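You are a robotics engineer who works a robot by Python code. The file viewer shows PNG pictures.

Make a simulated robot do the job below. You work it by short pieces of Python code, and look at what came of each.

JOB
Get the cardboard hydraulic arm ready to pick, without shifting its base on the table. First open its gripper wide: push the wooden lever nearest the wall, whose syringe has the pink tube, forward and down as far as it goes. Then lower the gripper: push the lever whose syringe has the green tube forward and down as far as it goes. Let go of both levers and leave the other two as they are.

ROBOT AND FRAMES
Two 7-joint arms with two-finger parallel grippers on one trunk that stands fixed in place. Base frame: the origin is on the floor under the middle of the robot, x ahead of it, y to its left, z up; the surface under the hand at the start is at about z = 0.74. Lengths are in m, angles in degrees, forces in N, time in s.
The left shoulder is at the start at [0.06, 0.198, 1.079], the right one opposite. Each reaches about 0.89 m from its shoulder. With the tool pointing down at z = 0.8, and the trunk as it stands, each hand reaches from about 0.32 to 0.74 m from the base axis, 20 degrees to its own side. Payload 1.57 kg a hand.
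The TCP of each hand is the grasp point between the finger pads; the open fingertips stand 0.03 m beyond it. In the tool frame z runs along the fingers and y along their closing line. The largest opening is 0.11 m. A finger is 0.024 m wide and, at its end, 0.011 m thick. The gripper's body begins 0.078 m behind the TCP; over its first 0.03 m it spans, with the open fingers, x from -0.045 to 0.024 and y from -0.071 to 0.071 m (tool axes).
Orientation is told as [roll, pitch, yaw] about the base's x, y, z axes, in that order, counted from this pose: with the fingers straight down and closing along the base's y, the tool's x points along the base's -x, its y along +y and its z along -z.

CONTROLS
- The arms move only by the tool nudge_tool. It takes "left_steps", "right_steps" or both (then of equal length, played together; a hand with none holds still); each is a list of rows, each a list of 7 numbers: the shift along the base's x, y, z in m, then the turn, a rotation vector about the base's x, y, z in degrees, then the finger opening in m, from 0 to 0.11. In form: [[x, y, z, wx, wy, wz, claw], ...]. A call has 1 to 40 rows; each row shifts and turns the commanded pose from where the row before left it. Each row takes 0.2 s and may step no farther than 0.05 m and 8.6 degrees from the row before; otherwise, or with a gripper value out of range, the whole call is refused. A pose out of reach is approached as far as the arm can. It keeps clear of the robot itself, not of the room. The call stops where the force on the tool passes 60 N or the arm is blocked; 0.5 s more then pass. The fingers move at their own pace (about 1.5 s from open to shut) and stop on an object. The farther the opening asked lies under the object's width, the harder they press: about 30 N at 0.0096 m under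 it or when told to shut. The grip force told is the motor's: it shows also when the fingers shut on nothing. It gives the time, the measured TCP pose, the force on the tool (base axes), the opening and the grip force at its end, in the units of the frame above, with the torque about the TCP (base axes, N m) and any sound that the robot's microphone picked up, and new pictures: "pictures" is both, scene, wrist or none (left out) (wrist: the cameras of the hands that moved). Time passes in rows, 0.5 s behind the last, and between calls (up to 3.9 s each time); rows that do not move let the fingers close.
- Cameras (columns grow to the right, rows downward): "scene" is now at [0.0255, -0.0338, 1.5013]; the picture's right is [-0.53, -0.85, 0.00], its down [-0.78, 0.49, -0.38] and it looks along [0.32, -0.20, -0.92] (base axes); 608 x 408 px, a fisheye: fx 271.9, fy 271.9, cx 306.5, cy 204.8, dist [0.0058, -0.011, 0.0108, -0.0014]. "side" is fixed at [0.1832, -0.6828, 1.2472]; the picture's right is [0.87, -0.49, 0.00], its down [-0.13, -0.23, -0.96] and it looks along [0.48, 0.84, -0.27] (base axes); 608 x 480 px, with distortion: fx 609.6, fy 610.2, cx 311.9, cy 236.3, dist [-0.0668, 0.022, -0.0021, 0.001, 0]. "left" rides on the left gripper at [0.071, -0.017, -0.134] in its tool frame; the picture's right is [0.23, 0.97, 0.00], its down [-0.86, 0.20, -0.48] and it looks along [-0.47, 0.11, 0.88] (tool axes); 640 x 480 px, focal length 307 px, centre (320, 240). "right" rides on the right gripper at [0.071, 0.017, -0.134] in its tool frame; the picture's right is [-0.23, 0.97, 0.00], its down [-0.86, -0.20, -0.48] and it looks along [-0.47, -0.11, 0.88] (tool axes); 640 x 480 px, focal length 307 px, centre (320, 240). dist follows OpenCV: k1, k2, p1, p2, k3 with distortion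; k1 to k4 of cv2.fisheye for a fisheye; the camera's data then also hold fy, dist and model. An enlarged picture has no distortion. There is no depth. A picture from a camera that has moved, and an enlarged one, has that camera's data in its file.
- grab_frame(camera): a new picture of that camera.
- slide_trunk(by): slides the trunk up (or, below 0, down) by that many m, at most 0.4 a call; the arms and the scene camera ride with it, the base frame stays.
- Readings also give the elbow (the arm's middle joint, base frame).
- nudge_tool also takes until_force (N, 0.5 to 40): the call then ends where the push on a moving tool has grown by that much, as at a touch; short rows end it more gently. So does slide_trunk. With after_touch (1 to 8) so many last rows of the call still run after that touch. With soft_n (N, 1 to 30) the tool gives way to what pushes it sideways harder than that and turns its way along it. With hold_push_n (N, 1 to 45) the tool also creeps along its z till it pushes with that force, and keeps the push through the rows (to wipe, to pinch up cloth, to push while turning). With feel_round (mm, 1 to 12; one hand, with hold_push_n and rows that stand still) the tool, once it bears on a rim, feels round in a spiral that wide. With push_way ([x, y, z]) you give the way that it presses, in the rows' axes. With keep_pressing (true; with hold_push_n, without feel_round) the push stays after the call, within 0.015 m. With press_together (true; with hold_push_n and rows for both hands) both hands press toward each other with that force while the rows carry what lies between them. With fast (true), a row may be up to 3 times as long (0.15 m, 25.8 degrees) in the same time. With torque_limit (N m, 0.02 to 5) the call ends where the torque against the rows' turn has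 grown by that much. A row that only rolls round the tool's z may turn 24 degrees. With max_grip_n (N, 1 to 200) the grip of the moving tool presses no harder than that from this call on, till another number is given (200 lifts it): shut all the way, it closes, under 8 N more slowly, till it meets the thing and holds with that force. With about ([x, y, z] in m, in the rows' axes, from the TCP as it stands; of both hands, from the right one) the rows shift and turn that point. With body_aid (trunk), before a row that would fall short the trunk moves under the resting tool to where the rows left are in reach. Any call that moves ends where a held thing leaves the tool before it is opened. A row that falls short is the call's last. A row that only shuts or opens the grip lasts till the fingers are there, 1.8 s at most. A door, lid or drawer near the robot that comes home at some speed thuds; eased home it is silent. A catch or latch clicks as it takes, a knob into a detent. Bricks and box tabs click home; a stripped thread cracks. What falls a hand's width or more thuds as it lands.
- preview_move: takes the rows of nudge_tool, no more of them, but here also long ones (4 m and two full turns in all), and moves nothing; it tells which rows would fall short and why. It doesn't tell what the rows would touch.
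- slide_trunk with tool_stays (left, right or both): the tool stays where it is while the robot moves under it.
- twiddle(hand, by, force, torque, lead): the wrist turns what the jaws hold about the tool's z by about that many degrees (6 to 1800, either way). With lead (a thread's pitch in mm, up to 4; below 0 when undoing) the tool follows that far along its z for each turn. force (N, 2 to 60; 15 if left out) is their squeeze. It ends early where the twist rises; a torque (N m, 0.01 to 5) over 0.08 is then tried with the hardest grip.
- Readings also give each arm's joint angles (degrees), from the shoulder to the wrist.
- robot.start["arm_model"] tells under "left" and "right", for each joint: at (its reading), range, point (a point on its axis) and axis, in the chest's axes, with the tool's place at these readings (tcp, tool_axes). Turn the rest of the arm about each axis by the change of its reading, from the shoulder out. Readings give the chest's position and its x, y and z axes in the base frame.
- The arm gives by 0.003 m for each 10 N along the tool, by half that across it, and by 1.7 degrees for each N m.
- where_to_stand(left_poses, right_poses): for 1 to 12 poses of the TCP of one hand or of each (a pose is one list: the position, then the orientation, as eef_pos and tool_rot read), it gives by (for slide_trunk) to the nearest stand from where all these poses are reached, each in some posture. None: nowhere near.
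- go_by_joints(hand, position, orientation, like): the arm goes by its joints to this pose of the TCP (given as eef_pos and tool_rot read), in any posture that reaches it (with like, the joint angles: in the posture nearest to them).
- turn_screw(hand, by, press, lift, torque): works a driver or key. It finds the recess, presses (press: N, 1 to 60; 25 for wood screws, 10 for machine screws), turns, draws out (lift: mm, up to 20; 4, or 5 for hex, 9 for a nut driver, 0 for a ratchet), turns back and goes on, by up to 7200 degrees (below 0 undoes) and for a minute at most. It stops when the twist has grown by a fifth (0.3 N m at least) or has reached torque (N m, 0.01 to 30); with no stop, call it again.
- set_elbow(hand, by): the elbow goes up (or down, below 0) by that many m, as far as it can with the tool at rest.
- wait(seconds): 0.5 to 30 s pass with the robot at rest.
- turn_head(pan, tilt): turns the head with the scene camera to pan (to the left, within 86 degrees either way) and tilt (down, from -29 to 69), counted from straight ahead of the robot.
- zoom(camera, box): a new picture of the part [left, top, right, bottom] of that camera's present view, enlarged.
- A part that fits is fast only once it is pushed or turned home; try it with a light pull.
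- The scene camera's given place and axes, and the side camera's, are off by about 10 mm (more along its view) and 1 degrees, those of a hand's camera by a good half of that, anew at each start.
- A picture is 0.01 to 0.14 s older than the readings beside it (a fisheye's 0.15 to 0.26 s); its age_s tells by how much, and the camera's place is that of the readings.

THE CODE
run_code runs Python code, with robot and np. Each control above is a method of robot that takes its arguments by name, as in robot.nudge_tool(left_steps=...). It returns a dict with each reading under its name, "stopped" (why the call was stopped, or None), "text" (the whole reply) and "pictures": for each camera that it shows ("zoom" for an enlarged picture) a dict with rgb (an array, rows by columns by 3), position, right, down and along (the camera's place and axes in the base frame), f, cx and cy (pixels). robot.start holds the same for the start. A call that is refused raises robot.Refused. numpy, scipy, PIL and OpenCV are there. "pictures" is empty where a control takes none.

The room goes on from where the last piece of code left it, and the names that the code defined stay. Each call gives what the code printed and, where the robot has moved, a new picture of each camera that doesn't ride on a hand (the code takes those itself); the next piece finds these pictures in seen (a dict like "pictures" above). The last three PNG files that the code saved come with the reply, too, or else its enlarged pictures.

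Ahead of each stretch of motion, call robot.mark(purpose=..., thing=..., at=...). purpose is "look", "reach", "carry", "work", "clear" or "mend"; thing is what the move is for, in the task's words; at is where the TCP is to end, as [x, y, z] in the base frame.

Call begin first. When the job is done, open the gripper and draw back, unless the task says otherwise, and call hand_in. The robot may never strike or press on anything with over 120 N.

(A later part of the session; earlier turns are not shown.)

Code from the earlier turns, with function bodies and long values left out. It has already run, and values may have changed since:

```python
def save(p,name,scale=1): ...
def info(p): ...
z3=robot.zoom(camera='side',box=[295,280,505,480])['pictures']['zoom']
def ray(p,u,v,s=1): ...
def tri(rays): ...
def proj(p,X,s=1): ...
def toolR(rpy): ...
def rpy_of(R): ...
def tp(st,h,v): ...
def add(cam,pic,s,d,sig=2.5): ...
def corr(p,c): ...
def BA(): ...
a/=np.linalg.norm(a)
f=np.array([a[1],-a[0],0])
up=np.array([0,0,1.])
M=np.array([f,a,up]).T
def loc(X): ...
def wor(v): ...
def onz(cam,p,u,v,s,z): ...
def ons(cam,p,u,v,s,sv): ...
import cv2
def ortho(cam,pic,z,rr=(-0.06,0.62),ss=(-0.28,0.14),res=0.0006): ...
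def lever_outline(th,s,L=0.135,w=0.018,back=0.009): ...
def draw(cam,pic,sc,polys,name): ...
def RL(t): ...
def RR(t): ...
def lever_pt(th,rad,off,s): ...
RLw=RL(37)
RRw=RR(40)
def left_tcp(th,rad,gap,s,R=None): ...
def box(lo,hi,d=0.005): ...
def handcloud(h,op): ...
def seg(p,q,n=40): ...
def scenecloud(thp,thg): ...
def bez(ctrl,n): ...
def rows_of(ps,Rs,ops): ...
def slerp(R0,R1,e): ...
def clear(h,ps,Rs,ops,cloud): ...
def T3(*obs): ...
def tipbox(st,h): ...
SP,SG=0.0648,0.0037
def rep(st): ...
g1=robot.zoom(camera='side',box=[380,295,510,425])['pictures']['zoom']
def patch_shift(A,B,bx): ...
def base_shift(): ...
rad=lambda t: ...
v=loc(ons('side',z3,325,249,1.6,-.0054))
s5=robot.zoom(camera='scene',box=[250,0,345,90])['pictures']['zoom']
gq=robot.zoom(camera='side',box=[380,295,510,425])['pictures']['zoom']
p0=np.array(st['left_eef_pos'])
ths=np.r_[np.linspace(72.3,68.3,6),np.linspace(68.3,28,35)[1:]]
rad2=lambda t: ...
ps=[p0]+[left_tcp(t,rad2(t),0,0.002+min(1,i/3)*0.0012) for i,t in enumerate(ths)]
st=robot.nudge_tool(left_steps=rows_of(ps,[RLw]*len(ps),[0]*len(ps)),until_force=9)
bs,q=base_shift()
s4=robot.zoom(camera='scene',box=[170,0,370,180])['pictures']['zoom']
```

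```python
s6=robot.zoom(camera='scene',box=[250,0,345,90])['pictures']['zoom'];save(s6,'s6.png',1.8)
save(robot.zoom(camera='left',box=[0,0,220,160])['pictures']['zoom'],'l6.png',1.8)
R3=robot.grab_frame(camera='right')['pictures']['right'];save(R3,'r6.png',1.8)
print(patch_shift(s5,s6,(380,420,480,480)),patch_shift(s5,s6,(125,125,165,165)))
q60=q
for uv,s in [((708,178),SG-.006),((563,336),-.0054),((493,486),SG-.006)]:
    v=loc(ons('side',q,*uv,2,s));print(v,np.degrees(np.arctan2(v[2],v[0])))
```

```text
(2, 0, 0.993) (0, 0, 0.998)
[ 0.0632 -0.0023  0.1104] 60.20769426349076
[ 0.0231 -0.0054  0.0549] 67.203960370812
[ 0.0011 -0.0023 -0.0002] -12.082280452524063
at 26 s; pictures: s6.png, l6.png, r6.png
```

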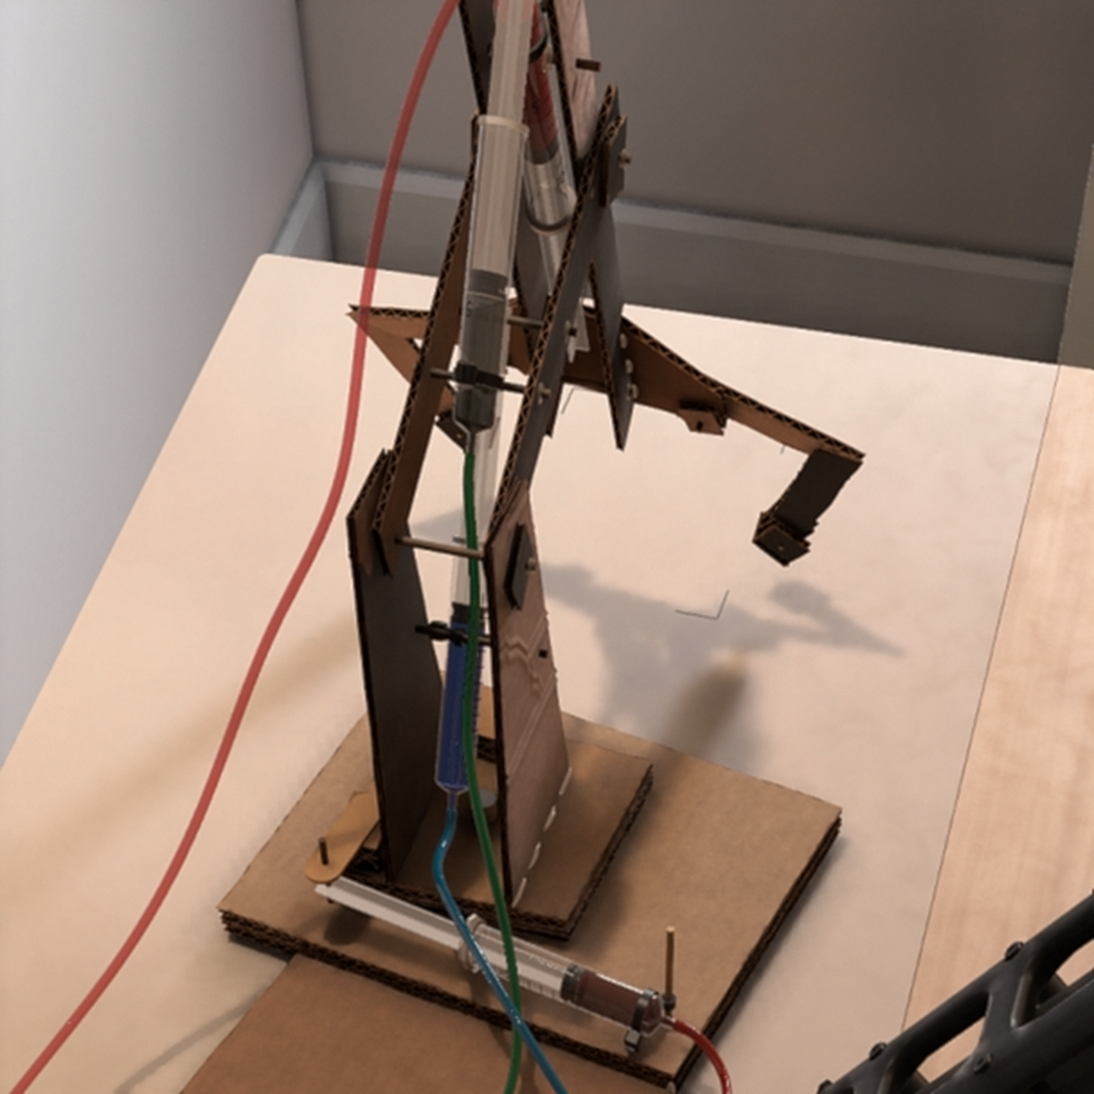

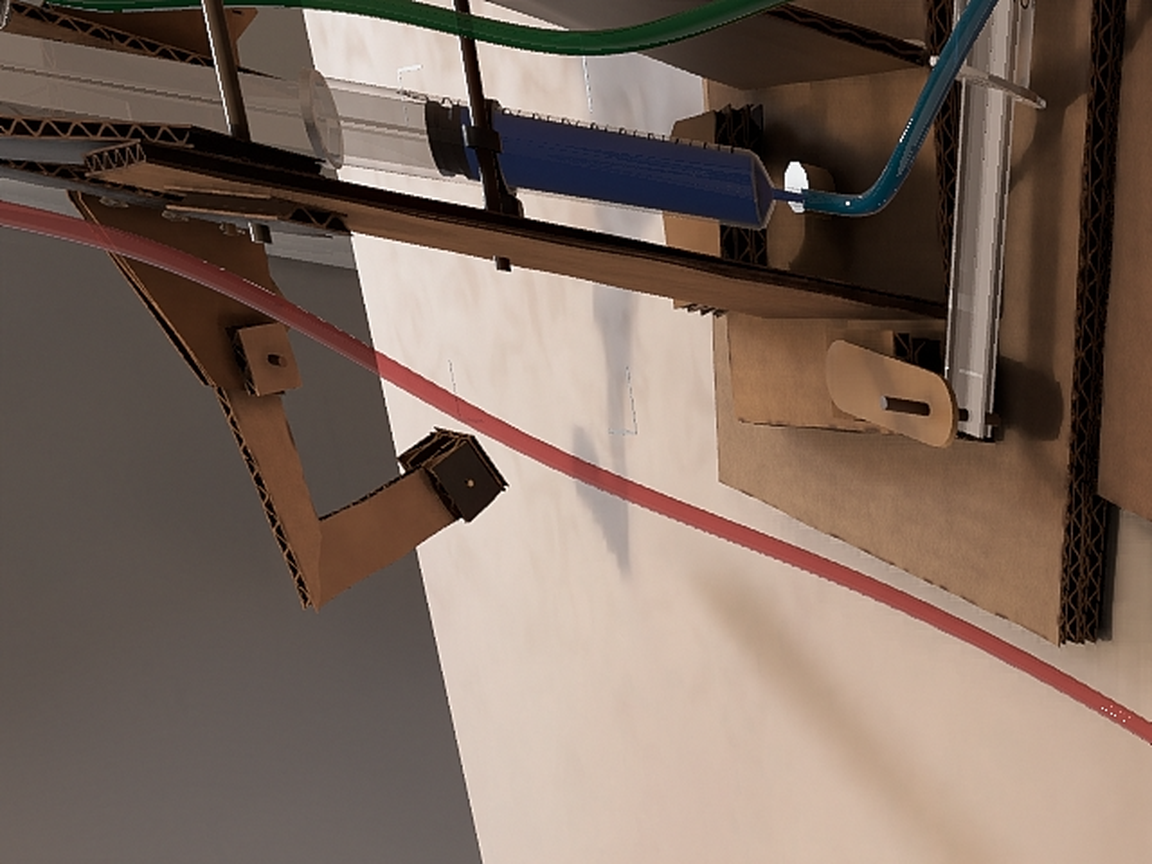

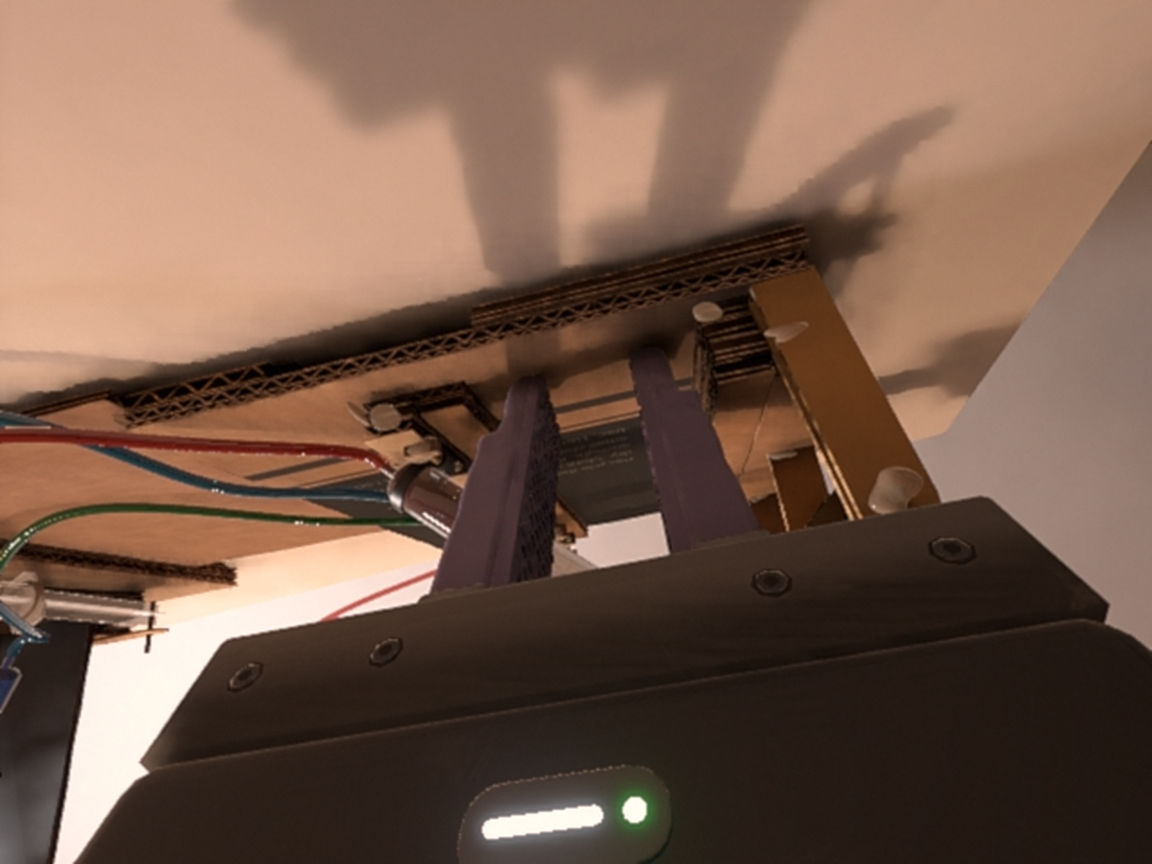

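```python
n=np.sin(np.radians(31))*f-np.cos(np.radians(31))*up
pb=np.array(st['left_eef_pos'])
robot.mark(purpose='work',thing='press the lever with the green tube home against its stop',at=[float(v) for v in pb+0.002*n])
st=robot.nudge_tool(left_steps=[[*map(float,n*0.00078),0,0,0,0]]*6+[[0,0,0,0,0,0,0]]*3);print(st['text']);rep(st)
print('moved',M.T@(np.array(st['left_eef_pos'])-pb),'meanF',M.T@np.array(st['left_mean force']))
bs,q=base_shift();print('base',bs,'green tip',patch_shift(q60,q,(338,72,375,115)))
save(q,'g7.png',2)
s7=robot.zoom(camera='scene',box=[250,0,345,90])['pictures']['zoom'];print('jaw',patch_shift(s6,s7,(410,245,485,318)))
```

```text
t: 27.9
left_eef_pos: [0.6513, -0.0649, 0.9378]
left_tool_rot: [-37.4, -0.1, 32.7]
left_force: [-3.9, 4.0, 11.0]
left_mean force: [-2.6, 4.6, 10.2]
left_torque: [-0.16, -0.09, -0.02]
left_opening: 0.0001
left_grasp_force: 23.7
left_joint angles: [-27.3, 47.9, -16.4, 82.4, 33.7, 32.4, 21.8]
left_elbow: [0.2874, 0.1603, 1.2838]
right_eef_pos: [0.5204, -0.1999, 0.7878]
right_tool_rot: [-0.1, -40.4, 32.5]
right_force: [-1.8, -1.0, 14.0]
right_mean force: [-1.11, -1.4, 14.58]
right_still pressing with: 15
right_torque: [0.11, -0.08, -0.02]
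right_opening: 0.0274
right_grasp_force: 0.0
right_joint angles: [52.3, 40.8, 35.1, 126.4, 15.7, -10.3, -84.6]
right_elbow: [0.2188, -0.4284, 1.224]
left joints allow a turn about the tool's z of: [250.0, -170.0]
trunk travel left (down, up): [-0.527, 0.063]
chest position: [-0.0003, 0.0002, 1.0782]
chest axes: [[1.0, 0.0, 0.0001], [0.0, 1.0, 0.0001], [-0.0001, -0.0001, 1.0]]
head pan, tilt: [-32.1, 67.6]
edge [0.0491 0.0045 0.1   ] rad 0.11142095966024441 th 59.24616364574524 F [-5.4696 -1.1373 11.    ] Fr [-0.1248 -2.0553 14.    ]
moved [ 0.001   0.0007 -0.0007] meanF [-5.2764  0.2814 10.2   ]
base (2, 0, 0.883) green tip (0, 0, 0.998)
jaw (0, 1, 0.999)
at 28 s; pictures: scene, side, g7.png
```

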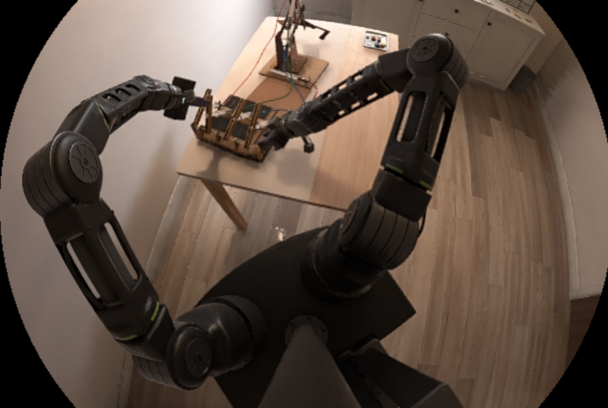

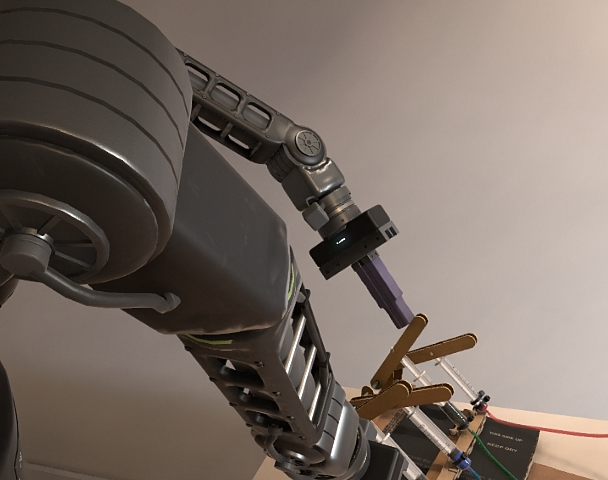

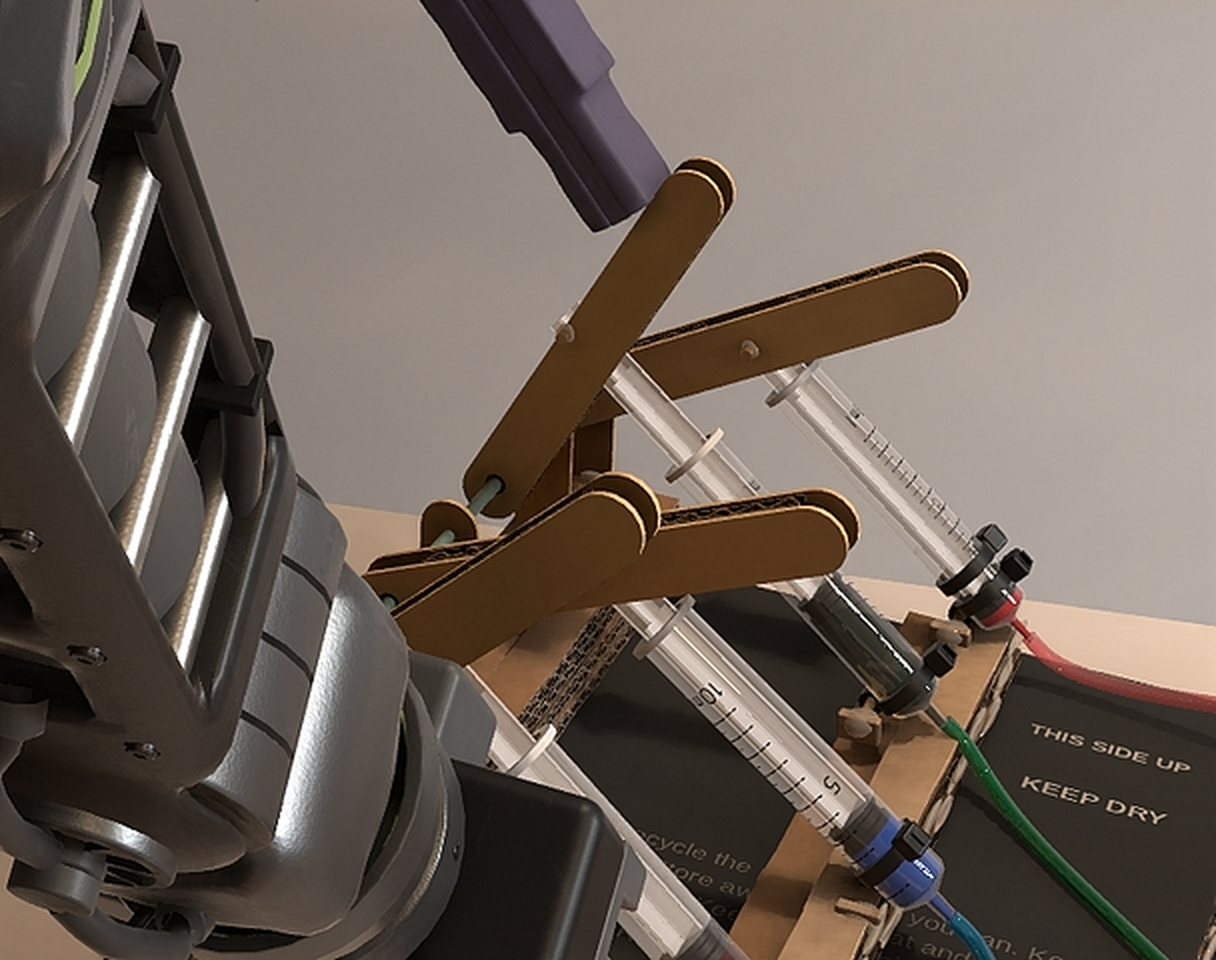

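```python
q7=q
N=14
l0=np.array(st['left_eef_pos']);r0=np.array(st['right_eef_pos'])
le=l0+0.13*up-0.11*f+0.02*a;re=r0+0.17*up-0.15*a
lp,e=bez([l0,l0-0.07*RLw[:,2],le],N);lo=0.11*np.clip((e-0.12)/0.5,0,1)
rp,e2_=bez([r0,r0+0.03*up-0.008*a,r0+0.08*up-0.07*a,re],N-2);rp=np.vstack([r0,r0,rp]);e2_=np.r_[0,0,e2_];ro=0.027+0.083*np.clip((e2_-0.4)/0.5,0,1)
cl3=scenecloud(28,60)
cL,cR=clear('left',lp,[RLw]*(N+1),lo,cl3),clear('right',rp,[RRw]*(N+1),ro,cl3);print(np.hstack([cL,cR]))
assert cR[:,:2].min()>0.008
robot.mark(purpose='clear',thing='let go of the levers and the base',at=[float(v) for v in le])
st=robot.nudge_tool(left_steps=rows_of(lp,[RLw]*(N+1),lo),right_steps=rows_of(rp,[RRw]*(N+1),np.minimum(ro,0.11)),pictures='wrist');print(st['text'])
bs,q=base_shift();print('base',bs,'green tip',patch_shift(q7,q,(338,72,375,115)),'pink tip',patch_shift(q7,q,(445,118,492,165)))
print('blue tip vs start',patch_shift(z3,q,(385,243,432,270)),'red tip vs start',patch_shift(z3,q,(285,240,328,280)))
save(q,'g8.png',2)
s8=robot.zoom(camera='scene',box=[170,0,370,180])['pictures']['zoom'];save(s8,'s8.png',1.8)
s9=robot.zoom(camera='scene',box=[182,80,282,180])['pictures']['zoom'];save(s9,'s9.png',1.6)
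```

```text
[[0.0009 0.1022 0.9574 0.0115 0.0381 0.8084]
 [0.0014 0.1047 0.9594 0.0115 0.0381 0.8084]
 [0.0071 0.1117 0.9649 0.0115 0.0381 0.8084]
 [0.0169 0.1224 0.9734 0.014  0.0397 0.8126]
 [0.0283 0.1362 0.9842 0.0136 0.0455 0.8235]
 [0.0443 0.1522 0.9967 0.0138 0.0567 0.8385]
 [0.0621 0.1696 1.0101 0.0251 0.0725 0.8561]
 [0.0819 0.1877 1.024  0.036  0.0941 0.8754]
 [0.1022 0.2058 1.0377 0.0509 0.1193 0.8955]
 [0.1188 0.2231 1.0507 0.0745 0.1456 0.9157]
 [0.1339 0.2388 1.0625 0.1    0.1709 0.935 ]
 [0.1469 0.2524 1.0726 0.1217 0.1934 0.9521]
 [0.1571 0.2629 1.0805 0.1366 0.2115 0.9659]
 [0.1638 0.2697 1.0856 0.1462 0.2235 0.9751]
 [0.1661 0.2722 1.0874 0.1497 0.2278 0.9784]]
t: 31.5
left_eef_pos: [0.6094, 0.0366, 1.0613]
left_tool_rot: [-37.0, -0.2, 32.3]
left_force: [-1.1, -0.4, -0.3]
left_torque: [0.01, 0.05, -0.01]
left_opening: 0.1095
left_grasp_force: 0.1
left_joint angles: [-29.0, 26.3, -22.8, 90.5, 25.4, 46.3, 24.3]
left_elbow: [0.2089, 0.2247, 1.3469]
right_eef_pos: [0.3947, -0.2799, 0.9516]
right_tool_rot: [0.1, -39.9, 32.3]
right_force: [-0.2, 1.0, 0.1]
right_torque: [-0.02, -0.05, 0.01]
right_opening: 0.1096
right_grasp_force: 0.0
right_joint angles: [129.5, 47.6, 112.6, 144.0, -55.1, 35.2, -18.9]
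right_elbow: [-0.0518, -0.4516, 1.2186]
left joints allow a turn about the tool's z of: [250.0, -170.0]
right joints allow a turn about the tool's z of: [190.0, -170.0]
trunk travel left (down, up): [-0.527, 0.063]
chest position: [0.0012, -0.0013, 1.0788]
chest axes: [[1.0, 0.0, -0.001], [0.0, 1.0, 0.0008], [0.001, -0.0008, 1.0]]
head pan, tilt: [-32.1, 67.6]
base (2, 0, 0.875) green tip (0, 0, 0.995) pink tip (0, 0, 0.999)
blue tip vs start (1, -2, 0.905) red tip vs start (1, -1, 0.918)
at 32 s; pictures: scene, side, g8.png, s8.png, s9.png
```

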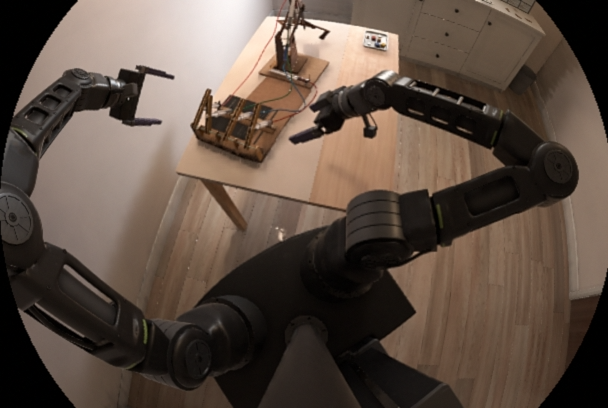

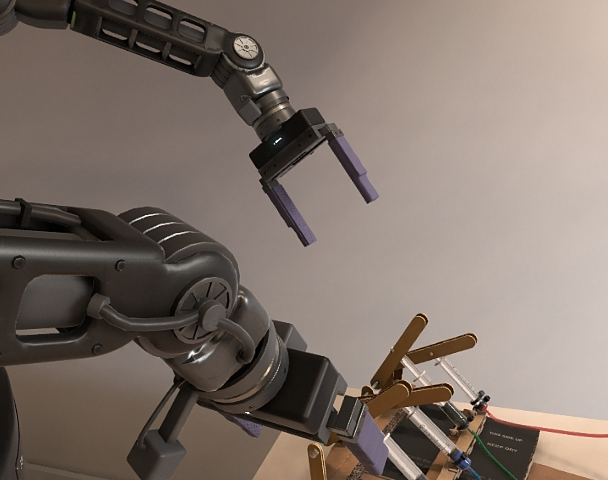

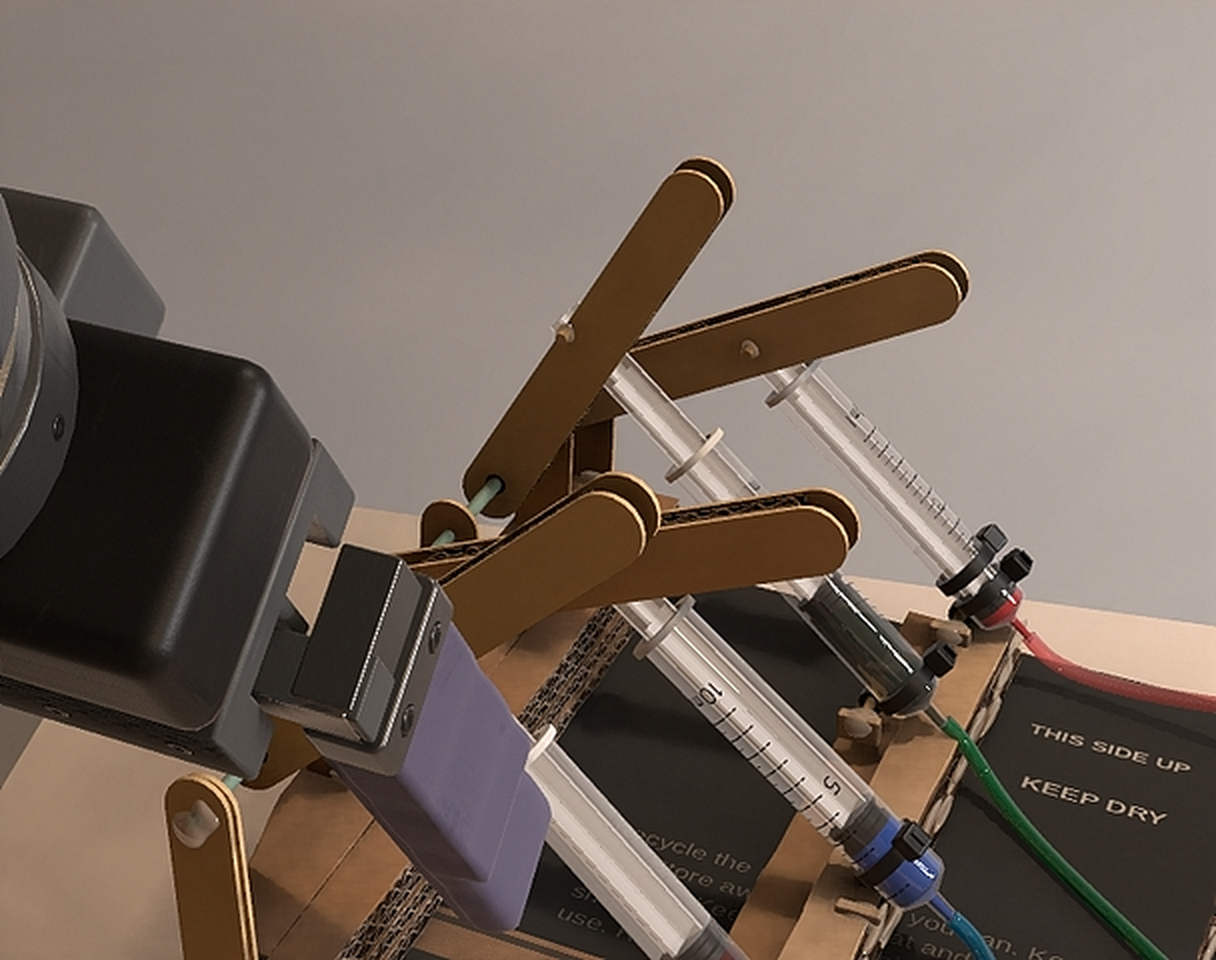

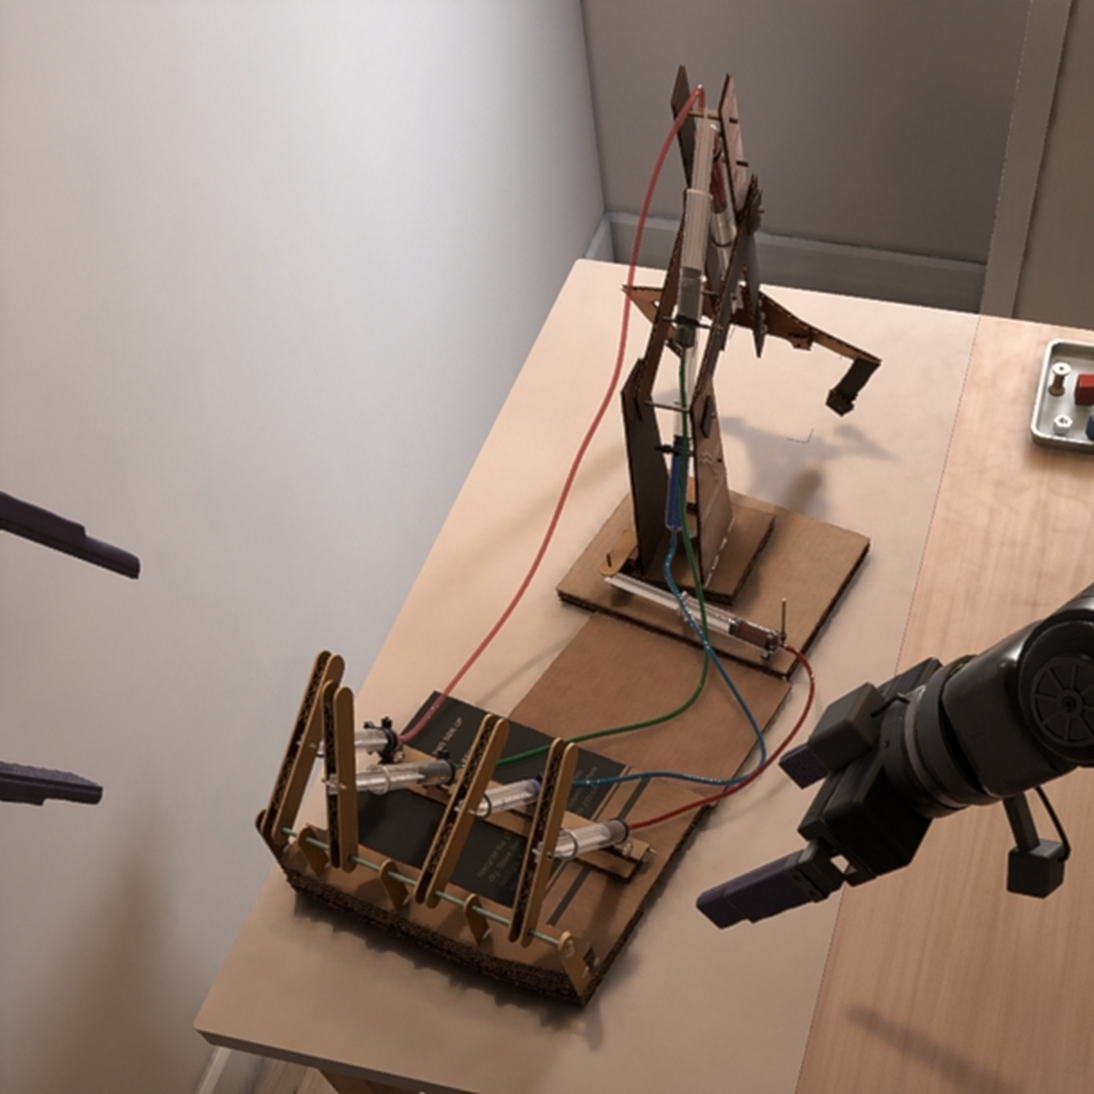

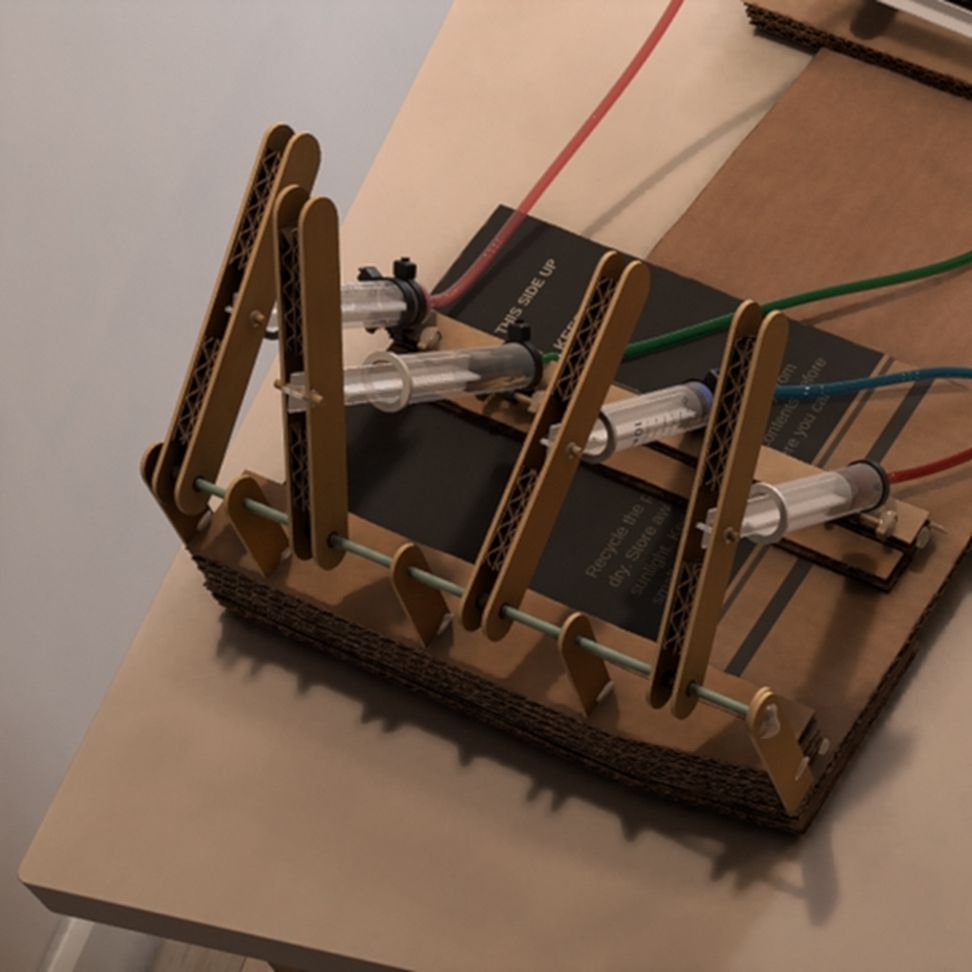

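Request:
hand_in()

```text
Handed in.
```

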